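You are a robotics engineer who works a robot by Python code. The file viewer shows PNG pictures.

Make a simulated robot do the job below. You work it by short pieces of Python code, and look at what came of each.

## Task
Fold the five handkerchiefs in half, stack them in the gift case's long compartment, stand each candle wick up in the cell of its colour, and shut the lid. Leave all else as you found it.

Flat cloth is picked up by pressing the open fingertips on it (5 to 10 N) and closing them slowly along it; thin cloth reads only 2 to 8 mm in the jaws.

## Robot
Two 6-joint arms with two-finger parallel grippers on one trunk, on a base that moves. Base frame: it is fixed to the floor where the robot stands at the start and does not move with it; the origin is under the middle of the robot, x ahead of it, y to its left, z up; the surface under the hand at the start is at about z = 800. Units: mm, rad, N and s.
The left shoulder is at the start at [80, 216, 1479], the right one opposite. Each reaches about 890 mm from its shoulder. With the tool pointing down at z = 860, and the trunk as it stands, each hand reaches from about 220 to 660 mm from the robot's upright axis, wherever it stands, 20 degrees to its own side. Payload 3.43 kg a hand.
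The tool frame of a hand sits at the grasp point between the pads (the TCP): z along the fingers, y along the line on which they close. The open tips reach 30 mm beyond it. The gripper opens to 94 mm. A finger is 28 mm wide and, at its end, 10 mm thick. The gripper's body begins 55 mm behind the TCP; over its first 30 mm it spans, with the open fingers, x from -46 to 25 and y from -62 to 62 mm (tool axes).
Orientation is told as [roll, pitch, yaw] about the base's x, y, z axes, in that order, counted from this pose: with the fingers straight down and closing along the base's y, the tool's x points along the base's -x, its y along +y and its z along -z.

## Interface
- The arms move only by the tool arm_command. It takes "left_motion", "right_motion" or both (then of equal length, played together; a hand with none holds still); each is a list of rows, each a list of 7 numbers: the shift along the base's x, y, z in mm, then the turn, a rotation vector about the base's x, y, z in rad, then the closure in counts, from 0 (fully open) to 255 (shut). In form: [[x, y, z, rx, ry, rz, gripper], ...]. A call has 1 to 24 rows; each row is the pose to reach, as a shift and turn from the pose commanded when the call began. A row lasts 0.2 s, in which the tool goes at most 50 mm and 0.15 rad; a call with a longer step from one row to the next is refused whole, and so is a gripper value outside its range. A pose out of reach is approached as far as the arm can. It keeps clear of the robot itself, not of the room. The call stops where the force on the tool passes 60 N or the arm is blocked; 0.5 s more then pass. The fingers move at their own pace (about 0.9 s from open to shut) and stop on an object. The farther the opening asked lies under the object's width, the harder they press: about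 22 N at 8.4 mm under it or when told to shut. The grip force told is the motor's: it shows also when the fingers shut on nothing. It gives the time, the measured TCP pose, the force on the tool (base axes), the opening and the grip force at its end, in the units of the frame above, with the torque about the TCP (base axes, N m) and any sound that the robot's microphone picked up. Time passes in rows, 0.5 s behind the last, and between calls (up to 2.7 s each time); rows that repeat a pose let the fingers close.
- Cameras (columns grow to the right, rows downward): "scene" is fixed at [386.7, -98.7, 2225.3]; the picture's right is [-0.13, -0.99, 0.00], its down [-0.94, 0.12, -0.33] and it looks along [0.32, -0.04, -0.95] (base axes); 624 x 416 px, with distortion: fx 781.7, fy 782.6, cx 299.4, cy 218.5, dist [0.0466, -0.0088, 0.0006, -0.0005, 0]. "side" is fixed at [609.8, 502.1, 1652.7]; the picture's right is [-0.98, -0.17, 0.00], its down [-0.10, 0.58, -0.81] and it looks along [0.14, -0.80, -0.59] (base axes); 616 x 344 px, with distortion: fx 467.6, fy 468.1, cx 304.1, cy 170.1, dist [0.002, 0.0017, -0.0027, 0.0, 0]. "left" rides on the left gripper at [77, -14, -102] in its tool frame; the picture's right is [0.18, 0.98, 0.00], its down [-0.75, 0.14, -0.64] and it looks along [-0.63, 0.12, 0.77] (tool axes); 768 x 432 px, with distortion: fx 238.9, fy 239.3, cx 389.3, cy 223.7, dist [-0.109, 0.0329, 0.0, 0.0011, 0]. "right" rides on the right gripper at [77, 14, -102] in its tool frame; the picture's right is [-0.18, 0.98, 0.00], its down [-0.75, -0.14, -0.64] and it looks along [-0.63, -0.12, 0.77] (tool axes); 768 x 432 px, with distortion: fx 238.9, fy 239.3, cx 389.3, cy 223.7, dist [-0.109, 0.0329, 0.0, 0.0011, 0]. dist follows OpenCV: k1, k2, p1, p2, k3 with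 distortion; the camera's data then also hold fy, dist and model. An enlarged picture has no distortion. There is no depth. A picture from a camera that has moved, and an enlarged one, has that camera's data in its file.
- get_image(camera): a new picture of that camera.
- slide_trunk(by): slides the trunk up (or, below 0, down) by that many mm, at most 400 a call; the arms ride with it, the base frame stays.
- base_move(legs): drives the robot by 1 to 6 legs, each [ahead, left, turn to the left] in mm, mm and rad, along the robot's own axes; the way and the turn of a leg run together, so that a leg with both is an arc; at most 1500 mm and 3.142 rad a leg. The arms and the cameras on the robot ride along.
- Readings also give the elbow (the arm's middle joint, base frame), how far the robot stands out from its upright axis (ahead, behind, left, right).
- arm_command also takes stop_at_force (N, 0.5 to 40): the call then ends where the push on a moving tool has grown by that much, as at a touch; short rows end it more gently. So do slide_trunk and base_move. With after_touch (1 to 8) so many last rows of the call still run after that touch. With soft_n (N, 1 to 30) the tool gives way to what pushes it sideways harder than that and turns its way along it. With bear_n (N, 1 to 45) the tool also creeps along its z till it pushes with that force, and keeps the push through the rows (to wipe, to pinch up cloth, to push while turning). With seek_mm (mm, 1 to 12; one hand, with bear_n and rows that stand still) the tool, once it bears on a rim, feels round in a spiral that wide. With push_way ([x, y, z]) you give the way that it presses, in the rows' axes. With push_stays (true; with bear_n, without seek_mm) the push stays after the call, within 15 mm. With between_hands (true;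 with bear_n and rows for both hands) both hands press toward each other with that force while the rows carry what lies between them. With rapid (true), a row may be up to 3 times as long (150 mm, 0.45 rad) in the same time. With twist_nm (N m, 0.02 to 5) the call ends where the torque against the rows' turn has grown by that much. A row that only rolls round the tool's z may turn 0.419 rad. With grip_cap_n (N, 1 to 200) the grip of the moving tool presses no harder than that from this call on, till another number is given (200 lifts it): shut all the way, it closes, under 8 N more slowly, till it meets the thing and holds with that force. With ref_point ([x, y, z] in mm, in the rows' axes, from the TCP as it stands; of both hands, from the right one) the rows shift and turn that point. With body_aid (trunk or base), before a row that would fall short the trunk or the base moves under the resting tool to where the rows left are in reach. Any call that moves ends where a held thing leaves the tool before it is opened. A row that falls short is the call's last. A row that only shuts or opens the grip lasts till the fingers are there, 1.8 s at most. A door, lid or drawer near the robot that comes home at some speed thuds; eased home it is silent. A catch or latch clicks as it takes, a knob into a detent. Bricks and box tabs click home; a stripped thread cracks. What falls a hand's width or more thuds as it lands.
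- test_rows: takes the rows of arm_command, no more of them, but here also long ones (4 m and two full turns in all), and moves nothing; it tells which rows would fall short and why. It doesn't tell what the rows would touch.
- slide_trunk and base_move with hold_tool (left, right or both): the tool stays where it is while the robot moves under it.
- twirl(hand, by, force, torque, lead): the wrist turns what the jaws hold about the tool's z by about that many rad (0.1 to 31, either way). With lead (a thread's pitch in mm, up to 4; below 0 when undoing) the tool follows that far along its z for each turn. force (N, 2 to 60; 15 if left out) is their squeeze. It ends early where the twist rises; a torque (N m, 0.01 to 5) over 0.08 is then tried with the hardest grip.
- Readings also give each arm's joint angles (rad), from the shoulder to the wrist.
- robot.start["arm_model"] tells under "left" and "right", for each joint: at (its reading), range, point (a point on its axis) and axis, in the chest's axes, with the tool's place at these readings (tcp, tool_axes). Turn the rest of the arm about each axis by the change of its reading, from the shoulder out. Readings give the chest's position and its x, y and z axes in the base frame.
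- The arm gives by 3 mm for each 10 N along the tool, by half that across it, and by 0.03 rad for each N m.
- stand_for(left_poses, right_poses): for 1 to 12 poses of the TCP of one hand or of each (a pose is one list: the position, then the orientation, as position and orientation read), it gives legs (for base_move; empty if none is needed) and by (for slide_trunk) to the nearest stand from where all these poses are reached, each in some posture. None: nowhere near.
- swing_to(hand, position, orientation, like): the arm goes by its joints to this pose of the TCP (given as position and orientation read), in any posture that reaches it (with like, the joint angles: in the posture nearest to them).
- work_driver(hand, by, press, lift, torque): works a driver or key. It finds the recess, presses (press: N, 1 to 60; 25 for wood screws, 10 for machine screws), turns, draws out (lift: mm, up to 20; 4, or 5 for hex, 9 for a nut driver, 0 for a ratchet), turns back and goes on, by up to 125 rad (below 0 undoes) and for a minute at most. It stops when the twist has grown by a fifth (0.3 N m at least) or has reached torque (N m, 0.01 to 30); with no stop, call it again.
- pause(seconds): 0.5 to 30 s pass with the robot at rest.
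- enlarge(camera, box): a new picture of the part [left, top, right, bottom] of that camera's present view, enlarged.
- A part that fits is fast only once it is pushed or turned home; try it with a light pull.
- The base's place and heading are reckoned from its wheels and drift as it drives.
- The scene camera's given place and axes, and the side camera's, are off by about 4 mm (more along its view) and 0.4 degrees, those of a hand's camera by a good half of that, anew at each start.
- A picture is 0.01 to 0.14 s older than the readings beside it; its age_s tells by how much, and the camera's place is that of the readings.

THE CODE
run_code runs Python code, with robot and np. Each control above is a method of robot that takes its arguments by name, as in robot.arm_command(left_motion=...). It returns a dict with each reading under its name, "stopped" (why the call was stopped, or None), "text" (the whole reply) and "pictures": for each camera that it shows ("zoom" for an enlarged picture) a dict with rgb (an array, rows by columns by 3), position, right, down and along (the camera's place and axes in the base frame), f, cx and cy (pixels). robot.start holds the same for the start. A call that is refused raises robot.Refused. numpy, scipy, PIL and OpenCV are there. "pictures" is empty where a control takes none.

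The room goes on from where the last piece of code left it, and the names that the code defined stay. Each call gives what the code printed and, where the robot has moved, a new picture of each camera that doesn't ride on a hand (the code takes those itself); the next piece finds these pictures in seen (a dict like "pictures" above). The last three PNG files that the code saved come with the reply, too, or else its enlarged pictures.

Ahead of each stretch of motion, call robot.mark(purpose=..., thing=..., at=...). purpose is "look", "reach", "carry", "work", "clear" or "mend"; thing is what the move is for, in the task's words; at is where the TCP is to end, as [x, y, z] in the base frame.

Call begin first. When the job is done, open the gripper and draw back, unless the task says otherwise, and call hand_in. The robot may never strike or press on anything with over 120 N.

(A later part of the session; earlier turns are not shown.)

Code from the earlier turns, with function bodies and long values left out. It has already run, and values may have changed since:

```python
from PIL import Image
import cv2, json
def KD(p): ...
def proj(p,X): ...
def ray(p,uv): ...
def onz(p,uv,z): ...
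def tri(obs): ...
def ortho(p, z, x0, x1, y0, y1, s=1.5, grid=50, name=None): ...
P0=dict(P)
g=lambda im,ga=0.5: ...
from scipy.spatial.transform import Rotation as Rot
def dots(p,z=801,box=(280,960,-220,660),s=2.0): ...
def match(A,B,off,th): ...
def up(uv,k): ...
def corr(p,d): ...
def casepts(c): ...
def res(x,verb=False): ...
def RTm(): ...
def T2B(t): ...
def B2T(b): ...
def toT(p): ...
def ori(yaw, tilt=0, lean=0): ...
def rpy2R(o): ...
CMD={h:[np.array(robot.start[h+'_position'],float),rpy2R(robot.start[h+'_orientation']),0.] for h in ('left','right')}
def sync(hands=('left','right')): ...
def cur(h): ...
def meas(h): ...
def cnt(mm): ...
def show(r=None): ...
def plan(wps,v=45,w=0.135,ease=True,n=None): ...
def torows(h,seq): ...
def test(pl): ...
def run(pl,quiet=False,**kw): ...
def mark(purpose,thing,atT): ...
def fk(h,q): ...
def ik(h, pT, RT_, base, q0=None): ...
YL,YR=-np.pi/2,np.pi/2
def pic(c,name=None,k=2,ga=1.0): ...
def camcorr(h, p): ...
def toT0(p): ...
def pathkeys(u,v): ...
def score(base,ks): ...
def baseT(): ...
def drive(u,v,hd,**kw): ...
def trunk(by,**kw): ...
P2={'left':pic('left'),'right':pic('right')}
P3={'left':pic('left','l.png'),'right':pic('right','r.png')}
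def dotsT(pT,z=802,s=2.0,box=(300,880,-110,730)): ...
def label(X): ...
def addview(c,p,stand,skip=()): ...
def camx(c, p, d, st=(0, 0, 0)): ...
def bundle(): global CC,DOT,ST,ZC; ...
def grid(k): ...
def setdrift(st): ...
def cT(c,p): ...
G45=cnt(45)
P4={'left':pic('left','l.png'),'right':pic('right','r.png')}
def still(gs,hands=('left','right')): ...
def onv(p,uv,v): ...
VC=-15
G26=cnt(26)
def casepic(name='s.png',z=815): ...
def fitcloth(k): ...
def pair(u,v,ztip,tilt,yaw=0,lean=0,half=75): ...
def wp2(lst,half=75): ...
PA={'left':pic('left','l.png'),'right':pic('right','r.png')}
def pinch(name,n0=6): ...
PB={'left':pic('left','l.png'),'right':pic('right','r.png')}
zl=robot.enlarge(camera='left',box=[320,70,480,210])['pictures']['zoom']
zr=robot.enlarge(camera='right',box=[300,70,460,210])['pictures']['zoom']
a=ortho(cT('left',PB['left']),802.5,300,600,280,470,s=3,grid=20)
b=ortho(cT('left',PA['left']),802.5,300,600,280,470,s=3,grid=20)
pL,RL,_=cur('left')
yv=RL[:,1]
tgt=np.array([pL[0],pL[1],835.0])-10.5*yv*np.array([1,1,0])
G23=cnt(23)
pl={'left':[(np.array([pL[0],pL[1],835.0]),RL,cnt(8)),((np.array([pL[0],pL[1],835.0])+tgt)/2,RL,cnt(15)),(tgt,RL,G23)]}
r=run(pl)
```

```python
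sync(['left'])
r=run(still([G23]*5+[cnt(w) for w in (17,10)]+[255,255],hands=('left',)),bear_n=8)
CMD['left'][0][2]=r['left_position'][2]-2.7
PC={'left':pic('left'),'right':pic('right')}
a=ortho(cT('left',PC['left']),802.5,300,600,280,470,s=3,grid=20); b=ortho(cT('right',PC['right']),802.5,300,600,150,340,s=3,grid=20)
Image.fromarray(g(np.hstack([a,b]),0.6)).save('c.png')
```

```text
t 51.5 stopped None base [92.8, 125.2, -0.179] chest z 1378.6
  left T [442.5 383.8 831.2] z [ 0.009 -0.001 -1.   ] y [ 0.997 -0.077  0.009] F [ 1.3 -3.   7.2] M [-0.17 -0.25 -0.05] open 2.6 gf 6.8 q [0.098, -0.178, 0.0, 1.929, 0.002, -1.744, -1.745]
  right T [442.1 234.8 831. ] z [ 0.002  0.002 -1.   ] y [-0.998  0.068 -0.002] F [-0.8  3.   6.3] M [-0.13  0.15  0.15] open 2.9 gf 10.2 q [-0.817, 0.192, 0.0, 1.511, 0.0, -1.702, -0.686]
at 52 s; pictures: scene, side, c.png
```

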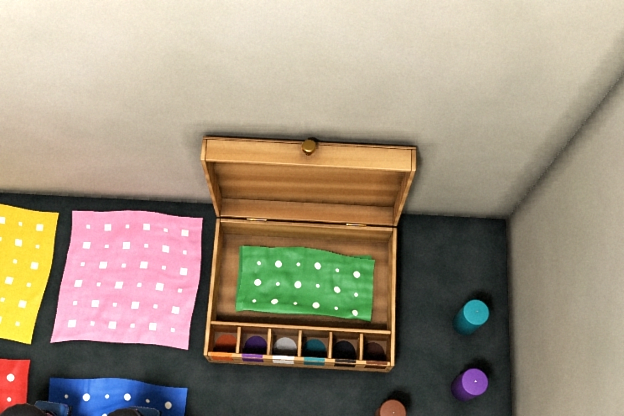

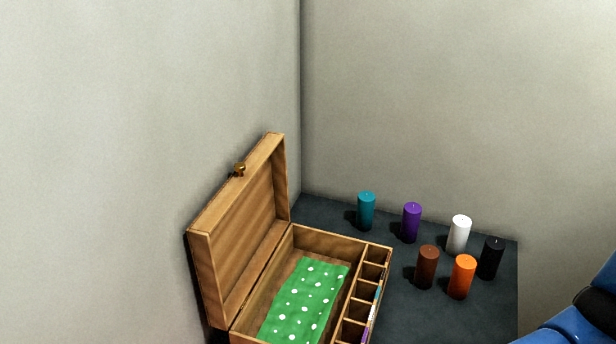

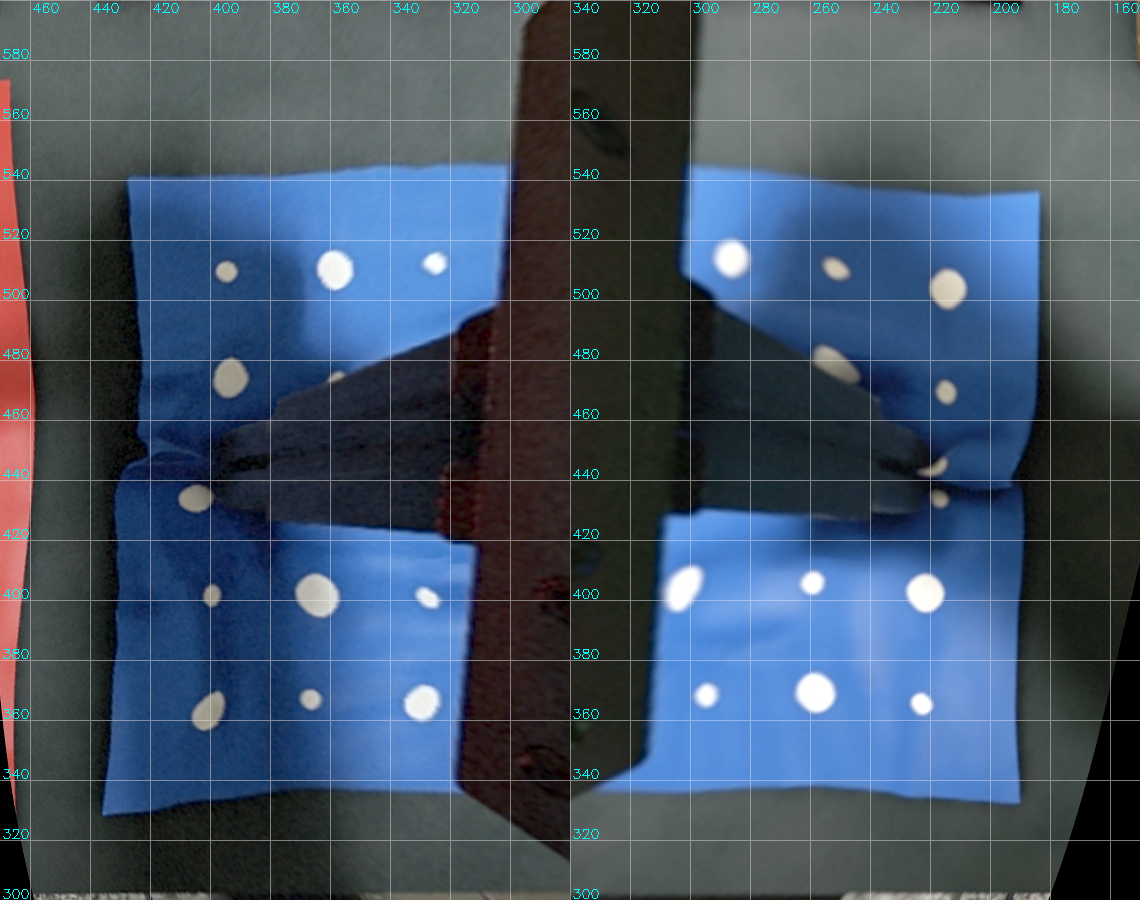

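```python
pl=plan(wp2([(442.5,309,825,0,255,-0.0),(448,304,905,0.15,255),(482,268,972,0.35,255),(545,190,1016,0.48,255),(650,60,1022,0.5,255),(745,-5,1016,0.5,255),(798,VC,985,0.5,255),(807,VC,930,0.5,255)]),v=[14,26,36,42,42,42,32,20])
test(pl)
mark('carry','blue handkerchief',[793,VC,956])
r=run(pl)
PD={'left':pic('left','l.png',ga=0.7),'right':pic('right','r.png',ga=0.7)}
```

```text
23 rows: every row is in reach
t 56.7 stopped None base [92.8, 125.2, -0.179] chest z 1378.6
  left T [792.4  60.5 955.5] z [ 0.477  0.002 -0.879] y [0.879 0.    0.477] F [-0.2 -2.1 -0.5] M [ 0.35 -0.07 -0.01] open 2.3 gf 6.9 q [-0.497, 0.873, 0.0, 0.695, -0.257, -1.136, -1.014]
  right T [792.4 -89.9 955.8] z [ 0.48  -0.001 -0.877] y [-0.877  0.002 -0.48 ] F [-1.7  0.3 -1.6] M [ 0.06 -0.11  0.03] open 2.3 gf 8.8 q [0.026, 0.569, 0.0, 1.251, 0.012, -1.318, -1.597]
at 57 s; pictures: scene, side, l.png, r.png
```

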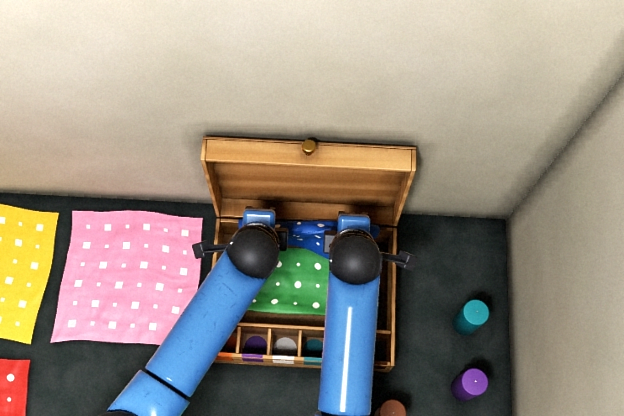

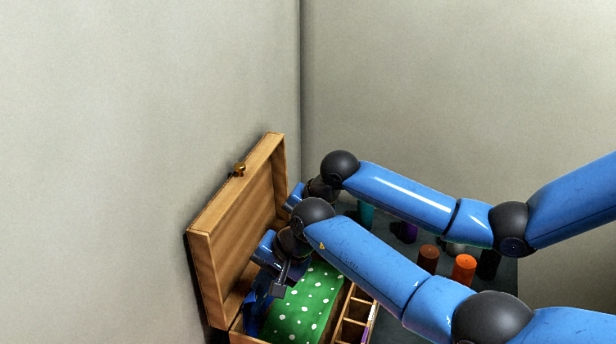

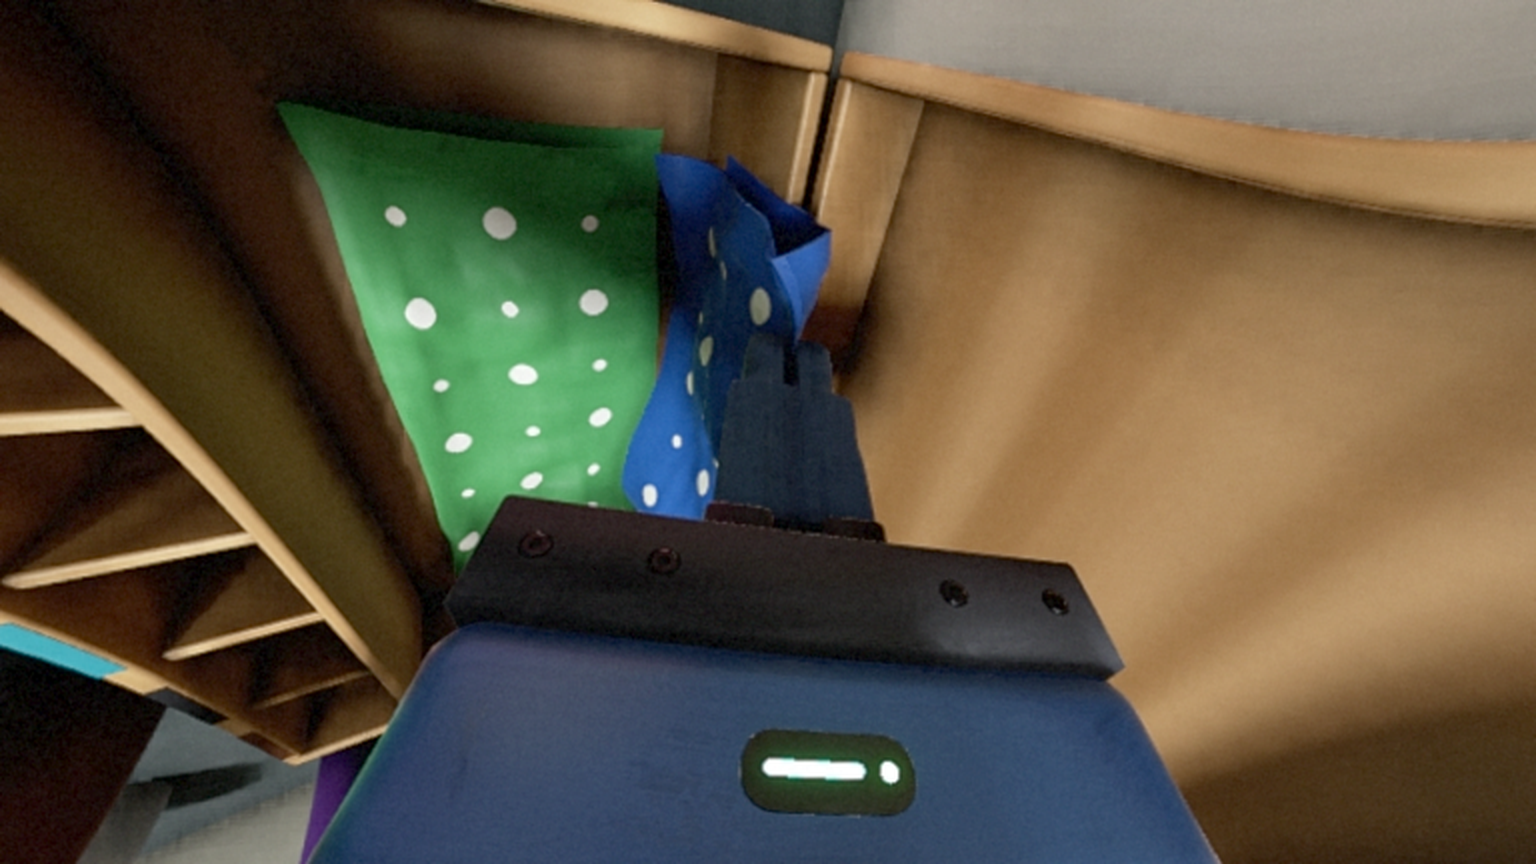

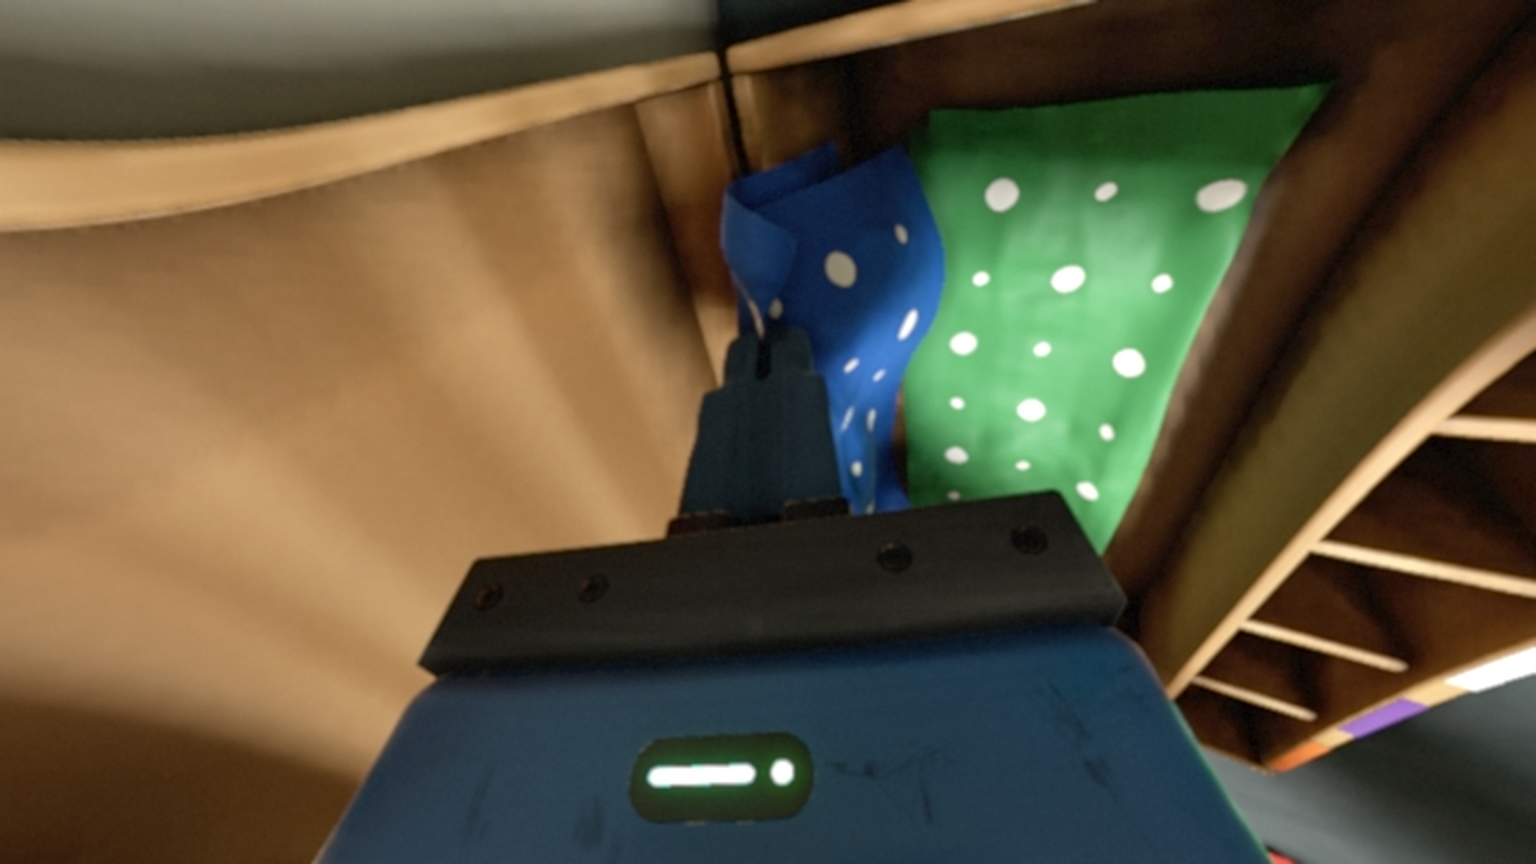

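```python
pl=plan(wp2([(800,VC,917,0.5,255),(781,VC,903,0.49,255),(752,VC,877,0.45,255),(722,VC,852,0.41,255),(697,VC,838,0.37,255)]),v=14)
mark('carry','blue handkerchief',[686,VC,866])
r=run(pl)
PE={'left':pic('left','l.png',ga=0.6),'right':pic('right','r.png',ga=0.6)}
casepic();
```

```text
t 60.1 stopped None base [92.8, 125.2, -0.179] chest z 1378.6
  left T [686.2  60.2 864.5] z [ 0.36   0.    -0.933] y [0.933 0.001 0.36 ] F [-1.2 -0.1 -1.4] M [-0.05 -0.44 -0.13] open 2.3 gf 6.3 q [-0.571, 0.583, 0.0, 0.977, -0.206, -1.251, -0.963]
  right T [686.6 -90.  864.7] z [ 0.36  -0.004 -0.933] y [-0.933 -0.001 -0.36 ] F [-0.3  0.3 -2.4] M [-0.02 -0.01  0.23] open 2.3 gf 8.4 q [0.03, 0.3, 0.0, 1.428, 0.009, -1.358, -1.602]
at 60 s; pictures: scene, side, l.png, r.png, s.png
```

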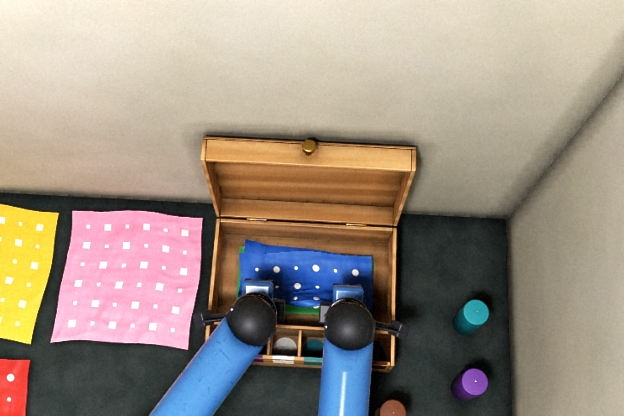

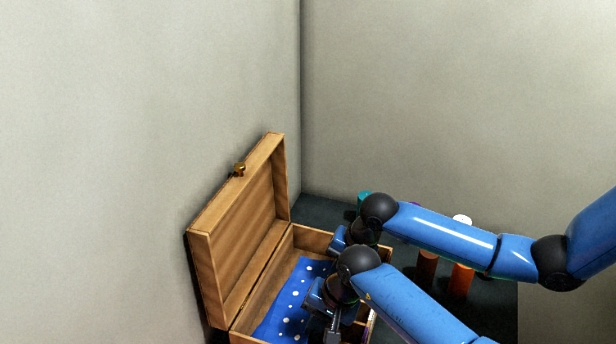

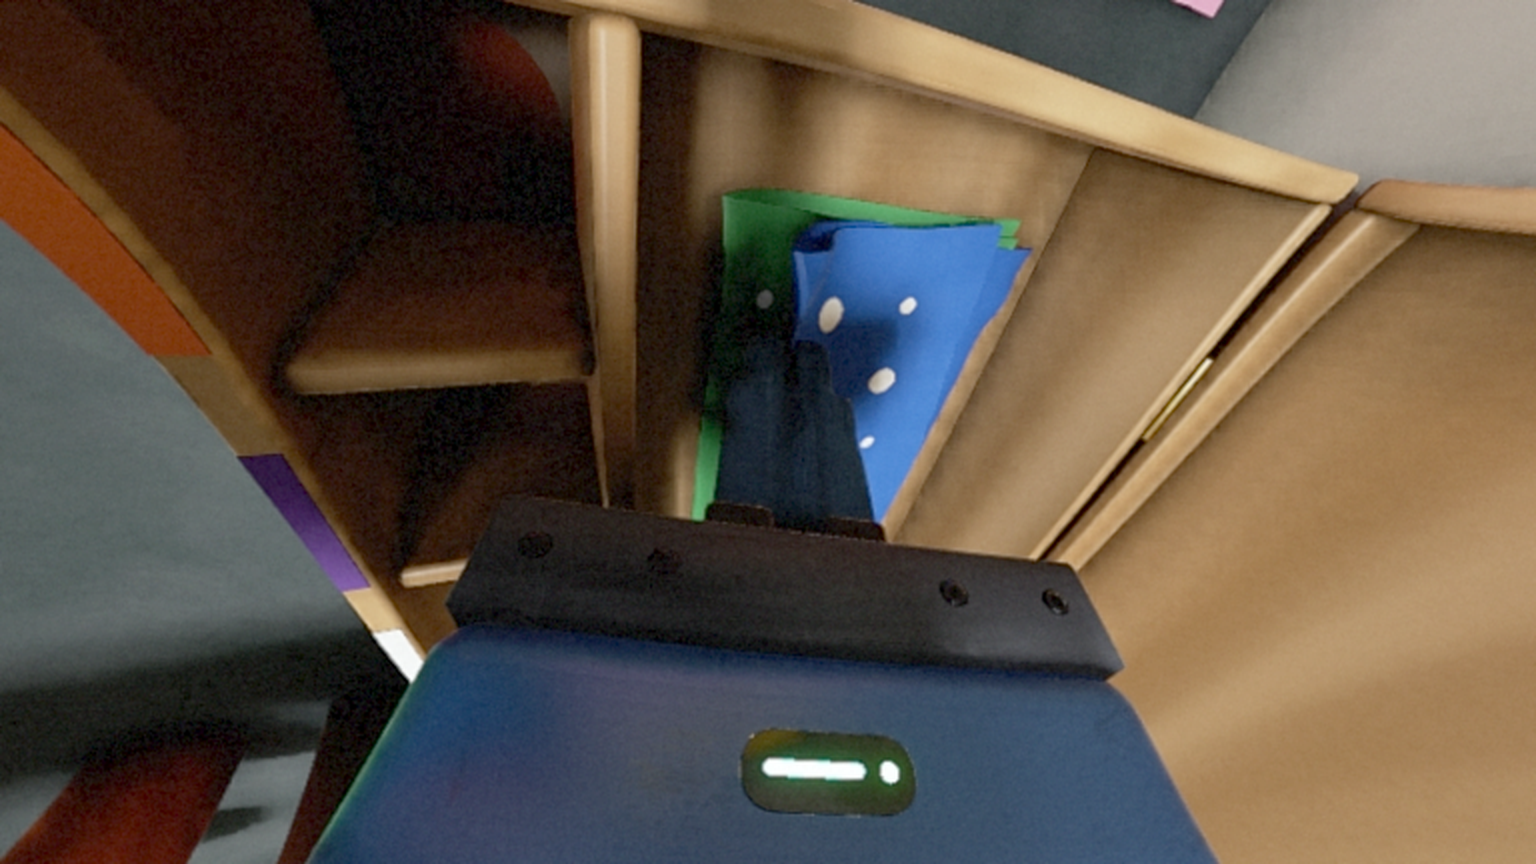

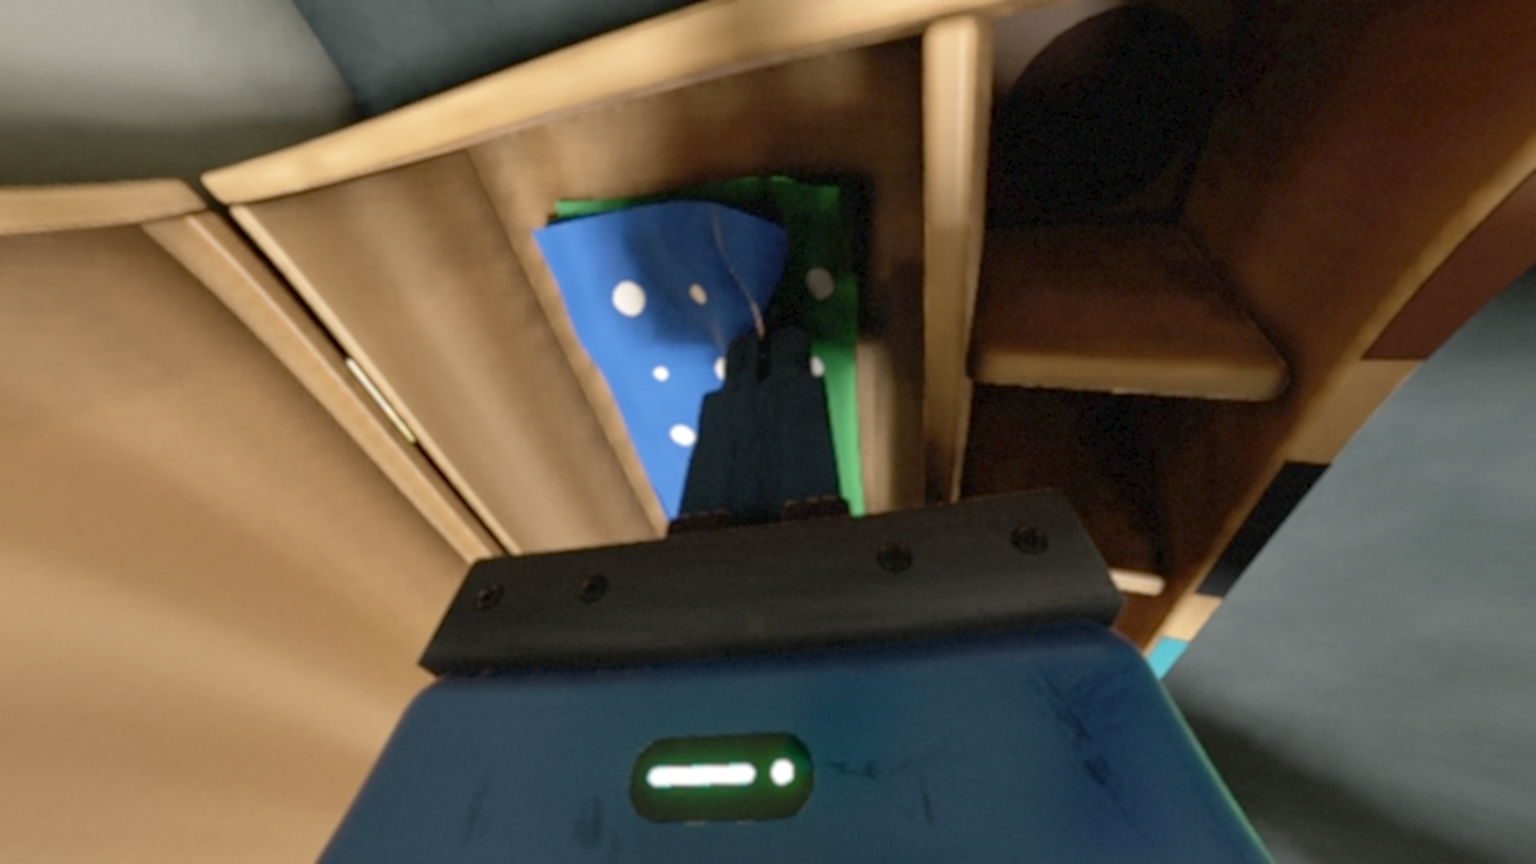

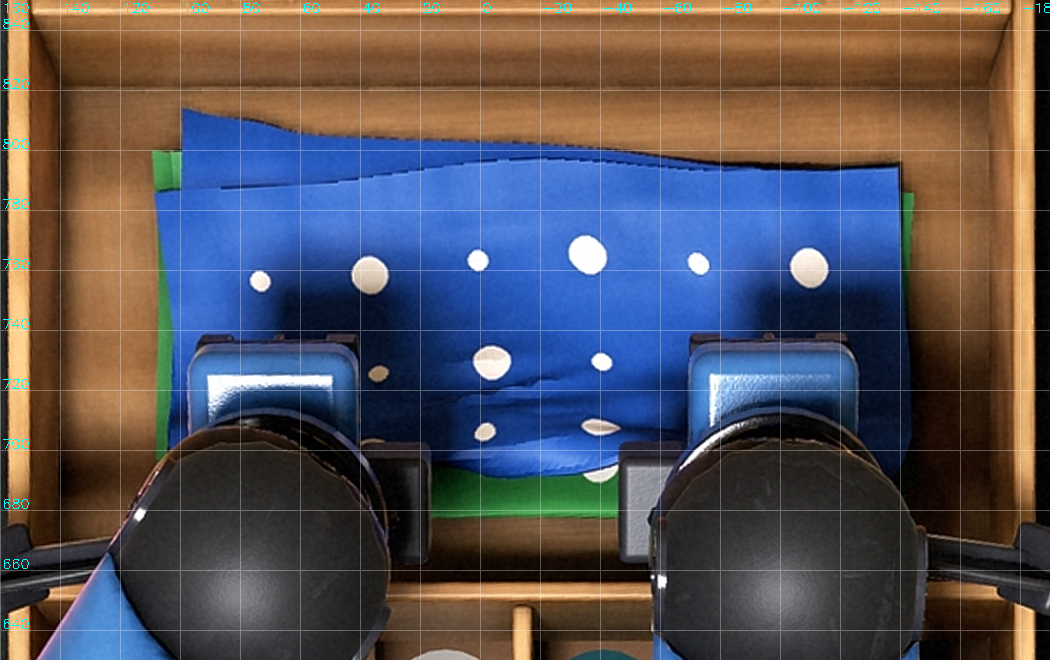

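```python
def release(name,u,z):
    mark('clear',name+' handkerchief',[655,VC,950])
    pl=plan(wp2([(u-10,VC,z+25,0.37,G26),(664,VC,928,0.35,cnt(36))]),v=[12,28])
    for h in pl: pl[h]=[(cur(h)[0],cur(h)[1],G26)]+[(p,R,min(g_,G26)) for p,R,g_ in pl[h]]
    return run(pl)
r=release('blue',697,838)
PF={'left':pic('left'),'right':pic('right')}
casepic();
def wallview(p,v,s=0.6,ga=0.5):
    us=np.arange(-500,900,1/s); zs=np.arange(1400,300,-1/s); Z,U=np.meshgrid(zs,us,indexing='ij')
    X=np.stack([U,np.full_like(U,v),Z],-1); uv=proj(p,X).astype(np.float32)
    Xc=(X-p['position'])@np.array([p['right'],p['down'],p['along']]).T
    uv[np.hypot(Xc[...,0],Xc[...,1])>2.3*Xc[...,2]]=-100
    im=g(cv2.remap(np.ascontiguousarray(p['rgb']),uv[...,0],uv[...,1],cv2.INTER_CUBIC),ga)
    for u in range(-400,900,200): cv2.putText(im,str(u),(int((u+500)*s),12),0,0.45,(0,255,255),1); cv2.line(im,(int((u+500)*s),0),(int((u+500)*s),im.shape[0]),(90,160,160),1)
    for z in range(400,1400,200): cv2.putText(im,str(z),(2,int((1400-z)*s)),0,0.45,(0,255,255),1); cv2.line(im,(0,int((1400-z)*s)),(im.shape[1],int((1400-z)*s)),(90,160,160),1)
    return im
ims=[wallview(cT(c,PP[c]),745) for c,PP in (('left',P0),('right',P2),('right',P3),('right',PA))]
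Image.fromarray(np.vstack([np.hstack(ims[:2]),np.hstack(ims[2:])])).save('w.png')
Image.fromarray(g(PF['left']['rgb'],0.7)).resize((1536,864),Image.LANCZOS).save('l.png')
```

```text
t 62.4 stopped None base [92.8, 125.2, -0.179] chest z 1378.5
  left T [653.9  60.  954.7] z [ 0.344 -0.005 -0.939] y [0.939 0.001 0.344] F [-0.4  0.1 -1.3] M [ 0.19 -0.3  -0.08] open 35.4 gf 0.2 q [-0.599, 0.513, 0.0, 1.382, -0.192, -1.599, -1.005]
  right T [653.5 -89.8 954.8] z [ 0.345 -0.005 -0.939] y [-0.939 -0.001 -0.345] F [-0.8 -0.7 -0.2] M [ 0.02 -0.01  0.15] open 35.4 gf 0.0 q [0.03, 0.267, 0.0, 1.768, 0.007, -1.681, -1.602]
at 62 s; pictures: scene, side, s.png, w.png, l.png
```

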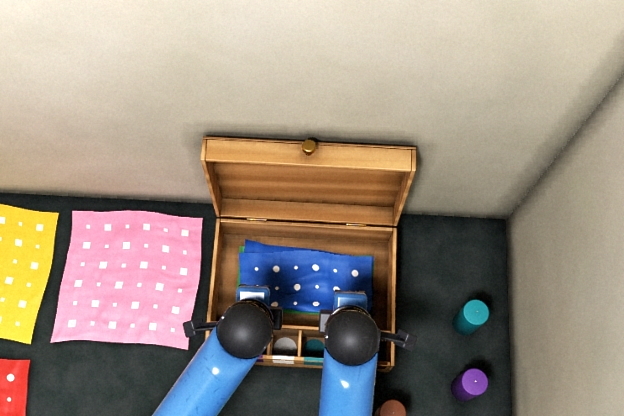

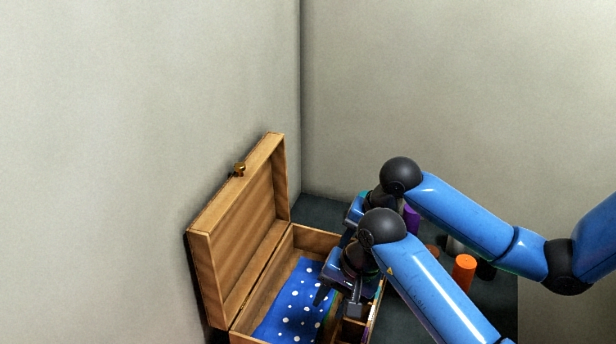

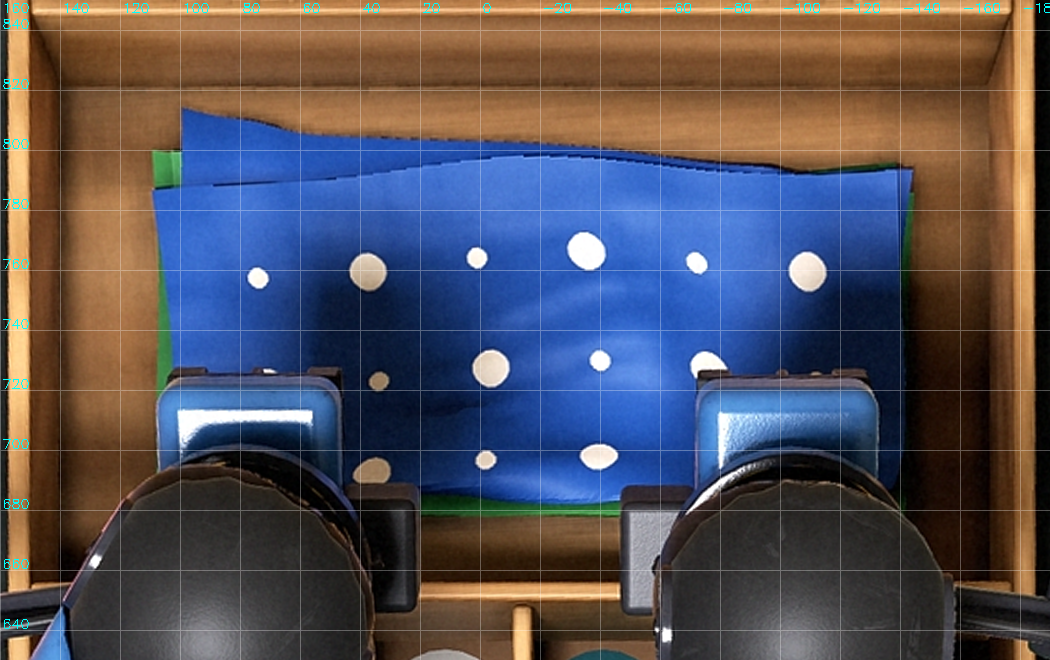

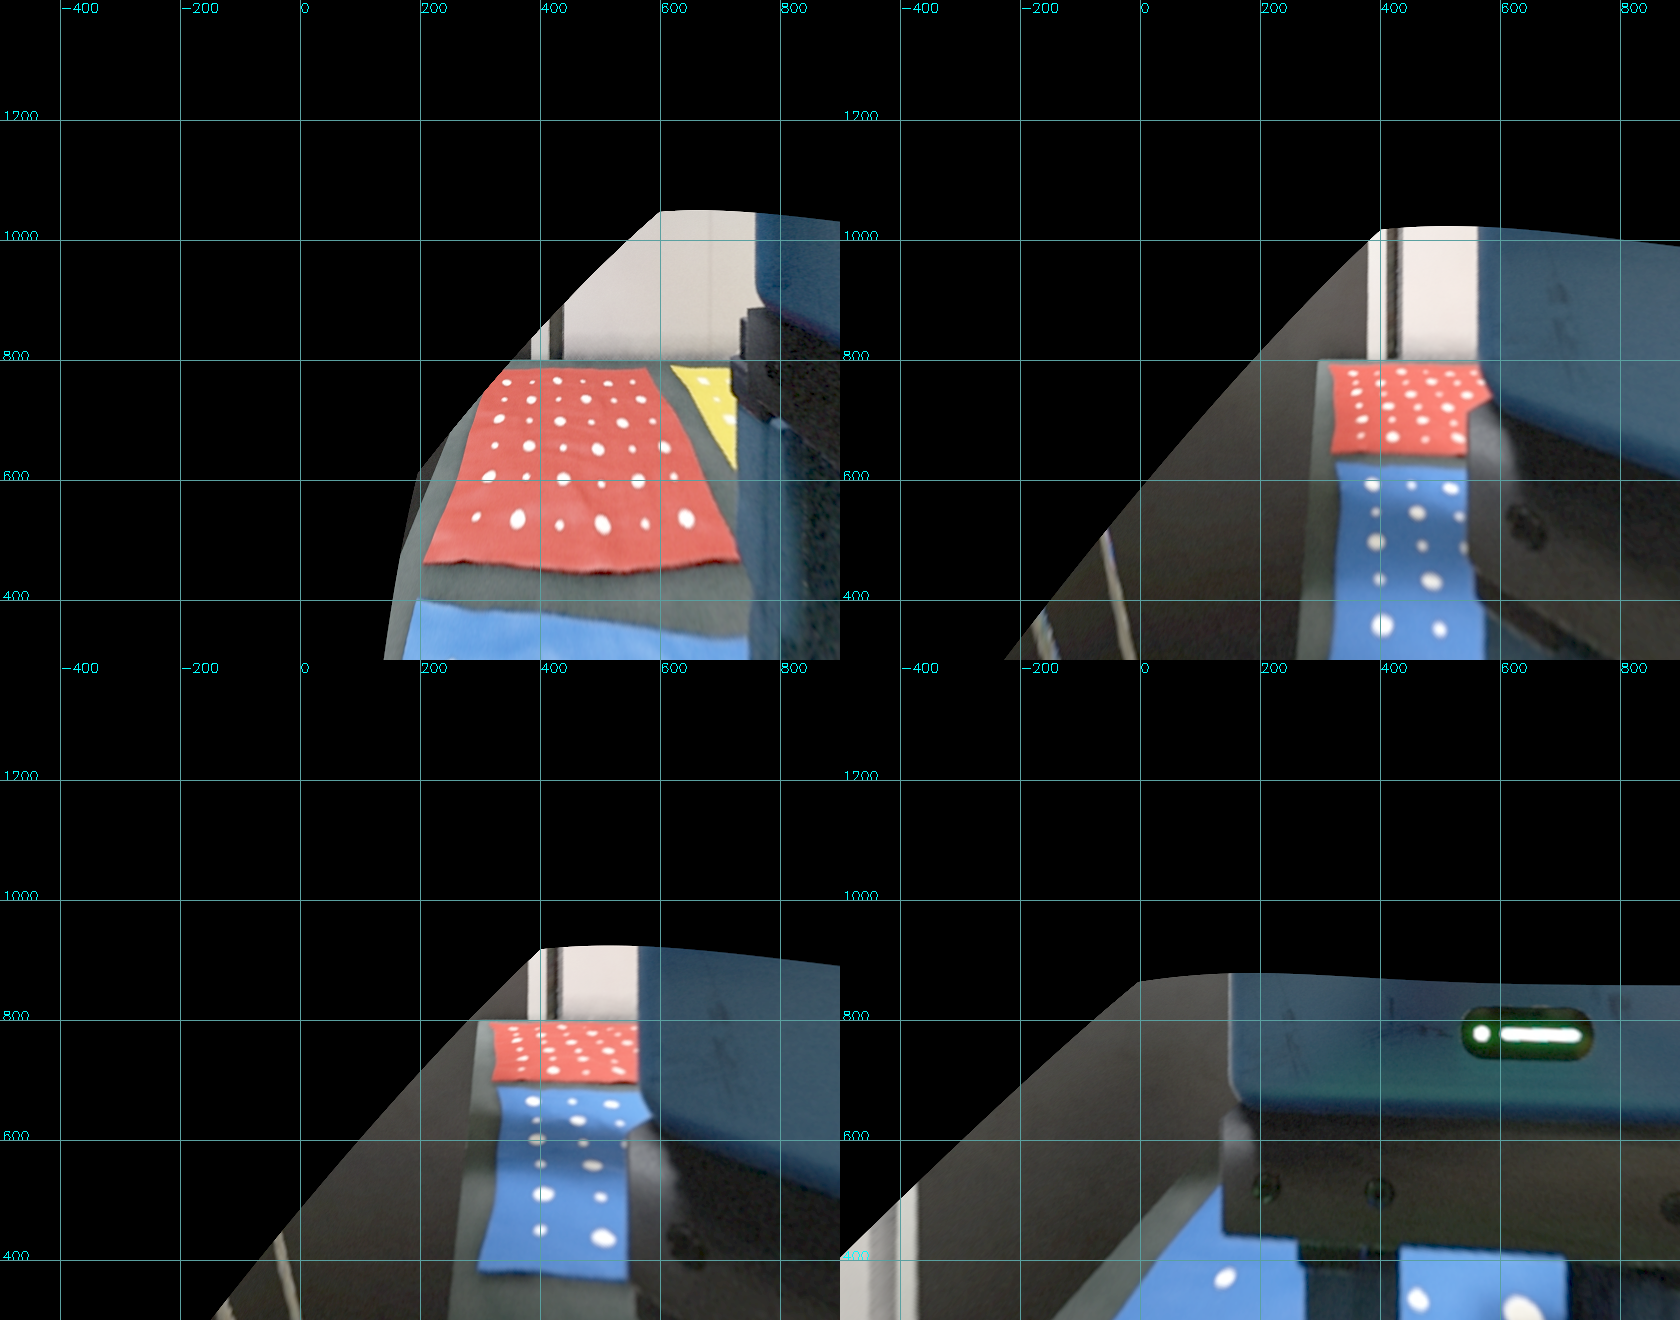

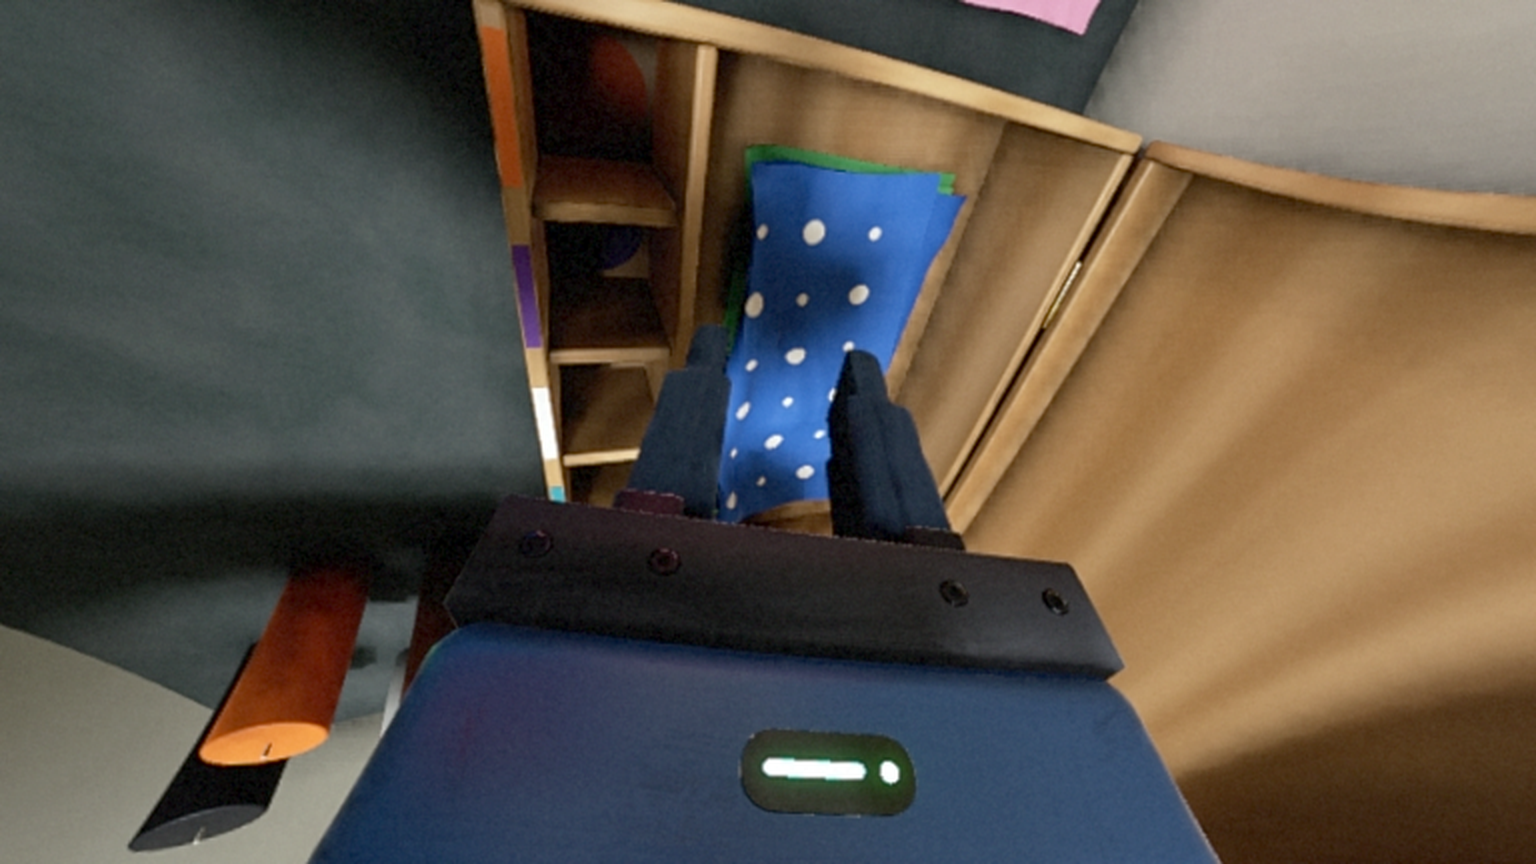

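```python
for PP,c,uvs in ((PA,'left',[(0,415),(150,350),(310,297),(0,750),(200,610),(375,425)]),(P4,'left',[(10,128),(255,130)]),(P4,'right',[(1250,245),(1530,330),(1205,360),(1530,565)])):
    p=cT(c,PP[c]); print(c,p['position'].round())
    for uv in uvs:
        C,d=ray(p,up(uv,2)); n=np.array([-d[1],d[0]])/np.hypot(d[0],d[1]); o=np.array([71,141])-C[:2]
        t=o@d[:2]/(d[:2]@d[:2]); print('  ',uv,'miss of axis',round(o@n),'z there',round(C[2]+t*d[2]),'tangent pt',(C+t*d)[:2].round())
FLIP=[False]
def pair(u,v,ztip,tilt,yaw=0,lean=0,half=75):
    o={}; Rz=Rot.from_euler('z',yaw).as_matrix()
    for h,y,sg in (('left',YR if FLIP[0] else YL,1),('right',YR,-1)):
        R=Rz@ori(y,tilt,lean); o[h]=(np.array([u,v,ztip])+Rz@np.array([0,sg*half,0])-30*R[:,2],R)
    return o
FLIP[0]=True
pk=lambda *a: pair(*a,half=82)
def sc(base,ks): 
    print(base,[(int(a),float(b)) for a,b in score(base,ks)])
for b in [(70,280,0,1380),(70,320,0,1380),(70,350,0,1380)]:
    sc(b,[pk(448,591,802,0),pk(452,585,905,0.17),pk(490,540,975,0.38),pk(600,330,1020,0.5),pk(640,200,1020,0.5)])
for b in [(75,300,0,1300),(75,260,0,1280),(75,230,0,1260)]:
    sc(b,[pk(735,309,802,0),pk(730,309,905,0.25),pk(725,309,1020,0.55),pk(725,150,1020,0.55)])
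for b in [(75,370,0.2,1250),(75,380,0.15,1250),(75,380,0.17,1270)]:
    sc(b,[pk(735,588,802,0,-0.06),pk(730,580,905,0.25),pk(725,500,1020,0.55)])
for b in [(70,140,0,1380),(75,140,0,1260),(75,200,0,1260),(75,230,0,1260)]:
    sc(b,[pk(720,50,1020,0.55),pk(795,-15,995,0.55),pk(807,-15,935,0.5),pk(697,-15,842,0.37)])
d=pk(600,150,950,0.2)
pl=plan({'left':[([640,200,985],ori(0,0.25),G45),(d['left'][0],d['left'][1],G45)],'right':[([630,-30,970],ori(YR,0.25),G45),(d['right'][0],d['right'][1],G45)]})
test(pl);
```

```text
left [443. 464. 939.]
   (0, 415) miss of axis 134 z there 725 tangent pt [ 14. 262.]
   (150, 350) miss of axis 141 z there 655 tangent pt [ 13. 270.]
   (310, 297) miss of axis 131 z there 527 tangent pt [ 15. 259.]
   (0, 750) miss of axis 4 z there 852 tangent pt [ 69. 144.]
   (200, 610) miss of axis -1 z there 779 tangent pt [ 71. 141.]
   (375, 425) miss of axis 10 z there 578 tangent pt [ 64. 149.]
left [431. 182. 941.]
   (10, 128) miss of axis -54 z there 678 tangent pt [85. 89.]
   (255, 130) miss of axis -52 z there 573 tangent pt [84. 90.]
right [ 434. -122.  941.]
   (1250, 245) miss of axis -84 z there 528 tangent pt [35. 65.]
   (1530, 330) miss of axis -83 z there 705 tangent pt [36. 66.]
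   (1205, 360) miss of axis 9 z there 576 tangent pt [ 77. 148.]
   (1530, 565) miss of axis 10 z there 799 tangent pt [ 77. 149.]
(70, 280, 0, 1380) [(0, 0.26), (0, 0.08), (0, 0.08), (0, 0.14), (0, 0.18)]
(70, 320, 0, 1380) [(0, 0.25), (0, 0.09), (0, 0.1), (0, 0.14), (0, 0.18)]
(70, 350, 0, 1380) [(0, 0.25), (0, 0.09), (0, 0.08), (0, 0.14), (0, 0.18)]
(75, 300, 0, 1300) [(0, 0.4), (0, 0.2), (0, 0.15), (0, 0.13)]
(75, 260, 0, 1280) [(0, 0.3), (0, 0.14), (0, 0.09), (0, 0.08)]
(75, 230, 0, 1260) [(0, 0.23), (0, 0.08), (0, 0.03), (0, 0.03)]
(75, 370, 0.2, 1250) [(0, 0.39), (0, 0.15), (0, 0.01)]
(75, 380, 0.15, 1250) [(0, 0.35), (0, 0.14), (0, 0.03)]
(75, 380, 0.17, 1270) [(0, 0.37), (0, 0.19), (0, 0.06)]
(70, 140, 0, 1380) [(0, 0.34), (0, 0.54), (0, 0.52), (0, 0.64)]
(75, 140, 0, 1260) [(0, 0.02), (0, 0.23), (0, 0.36), (0, 0.28)]
(75, 200, 0, 1260) [(0, 0.02), (0, 0.24), (0, 0.37), (0, 0.29)]
(75, 230, 0, 1260) [(0, 0.02), (0, 0.25), (0, 0.38), (0, 0.29)]
25 rows: every row is in reach
at 62 s; pictures: scene, side
```

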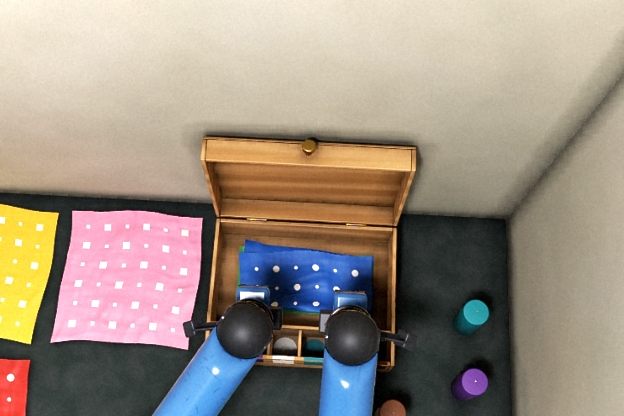

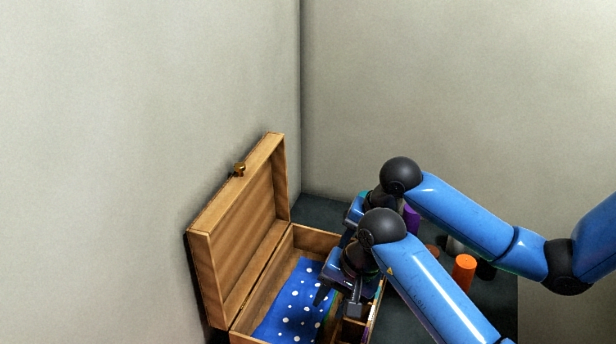

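```python
FL0=None
mark('reach','red handkerchief',[448,591,900])
r=drive(70,300,0)
pl=plan({'left':[([570,420,965],ori(-0.45,0.2),G45),([475,590,935],ori(0.65,0.04),G45),([450,645,905],ori(1.3),G45)],
         'right':[([600,190,960],ori(YR,0.22),G45),([495,370,935],ori(YR,0.06),G45),([452,462,905],ori(YR),G45)]},w=0.142)
test(pl)
r=run(pl)
PG={'left':pic('left','l.png'),'right':pic('right','r.png')}
casepic();
```

```text
t 64.1 stopped None base [119.3, 278.8, -0.183] chest z 1378.5
  left T [652.5 211.3 954.8] z [ 0.344  0.004 -0.939] y [ 0.939 -0.001  0.344] F [-0.7 -0.3 -0.8] M [ 0.1  -0.15 -0.15] open 35.4 gf 0.1 q [-0.6, 0.515, 0.0, 1.381, -0.195, -1.6, -1.005]
  right T [652.3  61.1 953.9] z [ 0.346 -0.001 -0.938] y [-0.938 -0.002 -0.346] F [-1.2 -1.  -1. ] M [0.11 0.04 0.3 ] open 35.4 gf 0.1 q [0.031, 0.267, 0.0, 1.766, 0.007, -1.681, -1.602]
 baseT [  69.847  290.139   -0.001 1378.5  ]
22 rows: left hand would fall short: row 14, 15, 16, 17, 18 (row 14: joint 5 at its end (1 is at the shoulder); short by 17.0 mm and 0.087 rad; another posture of the arm reaches the last pose; with body_aid the robot looks for a place from which the rows are in reach)
t 67.3 stopped None base [119.2, 278.9, -0.183] chest z 1378.6
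  left T [508.4 534.  949.5] z [ 0.113  0.019 -0.993] y [-0.21   0.978 -0.005] F [ 0.9  1.4 -0.5] M [-0.1  -0.05  0.08] open 45.5 gf 0.1 q [0.059, 0.026, 0.0, 2.1, -0.014, -2.012, 0.148]
  right T [527.7 316.2 947. ] z [ 0.112 -0.005 -0.994] y [-0.994  0.003 -0.112] F [-1.  -0.2 -2.1] M [ 0.04 -0.18 -0.01] open 44.2 gf 0.0 q [-0.592, 0.258, 0.0, 1.791, -0.073, -1.958, -1.007]
  !! left hand out of reach, approached as far as the arm can: row 14 (row 14: joint 5 at its end (1 is at the shoulder); short by 17.0 mm and 0.087 rad)
at 67 s; pictures: scene, side, l.png, r.png, s.png
```

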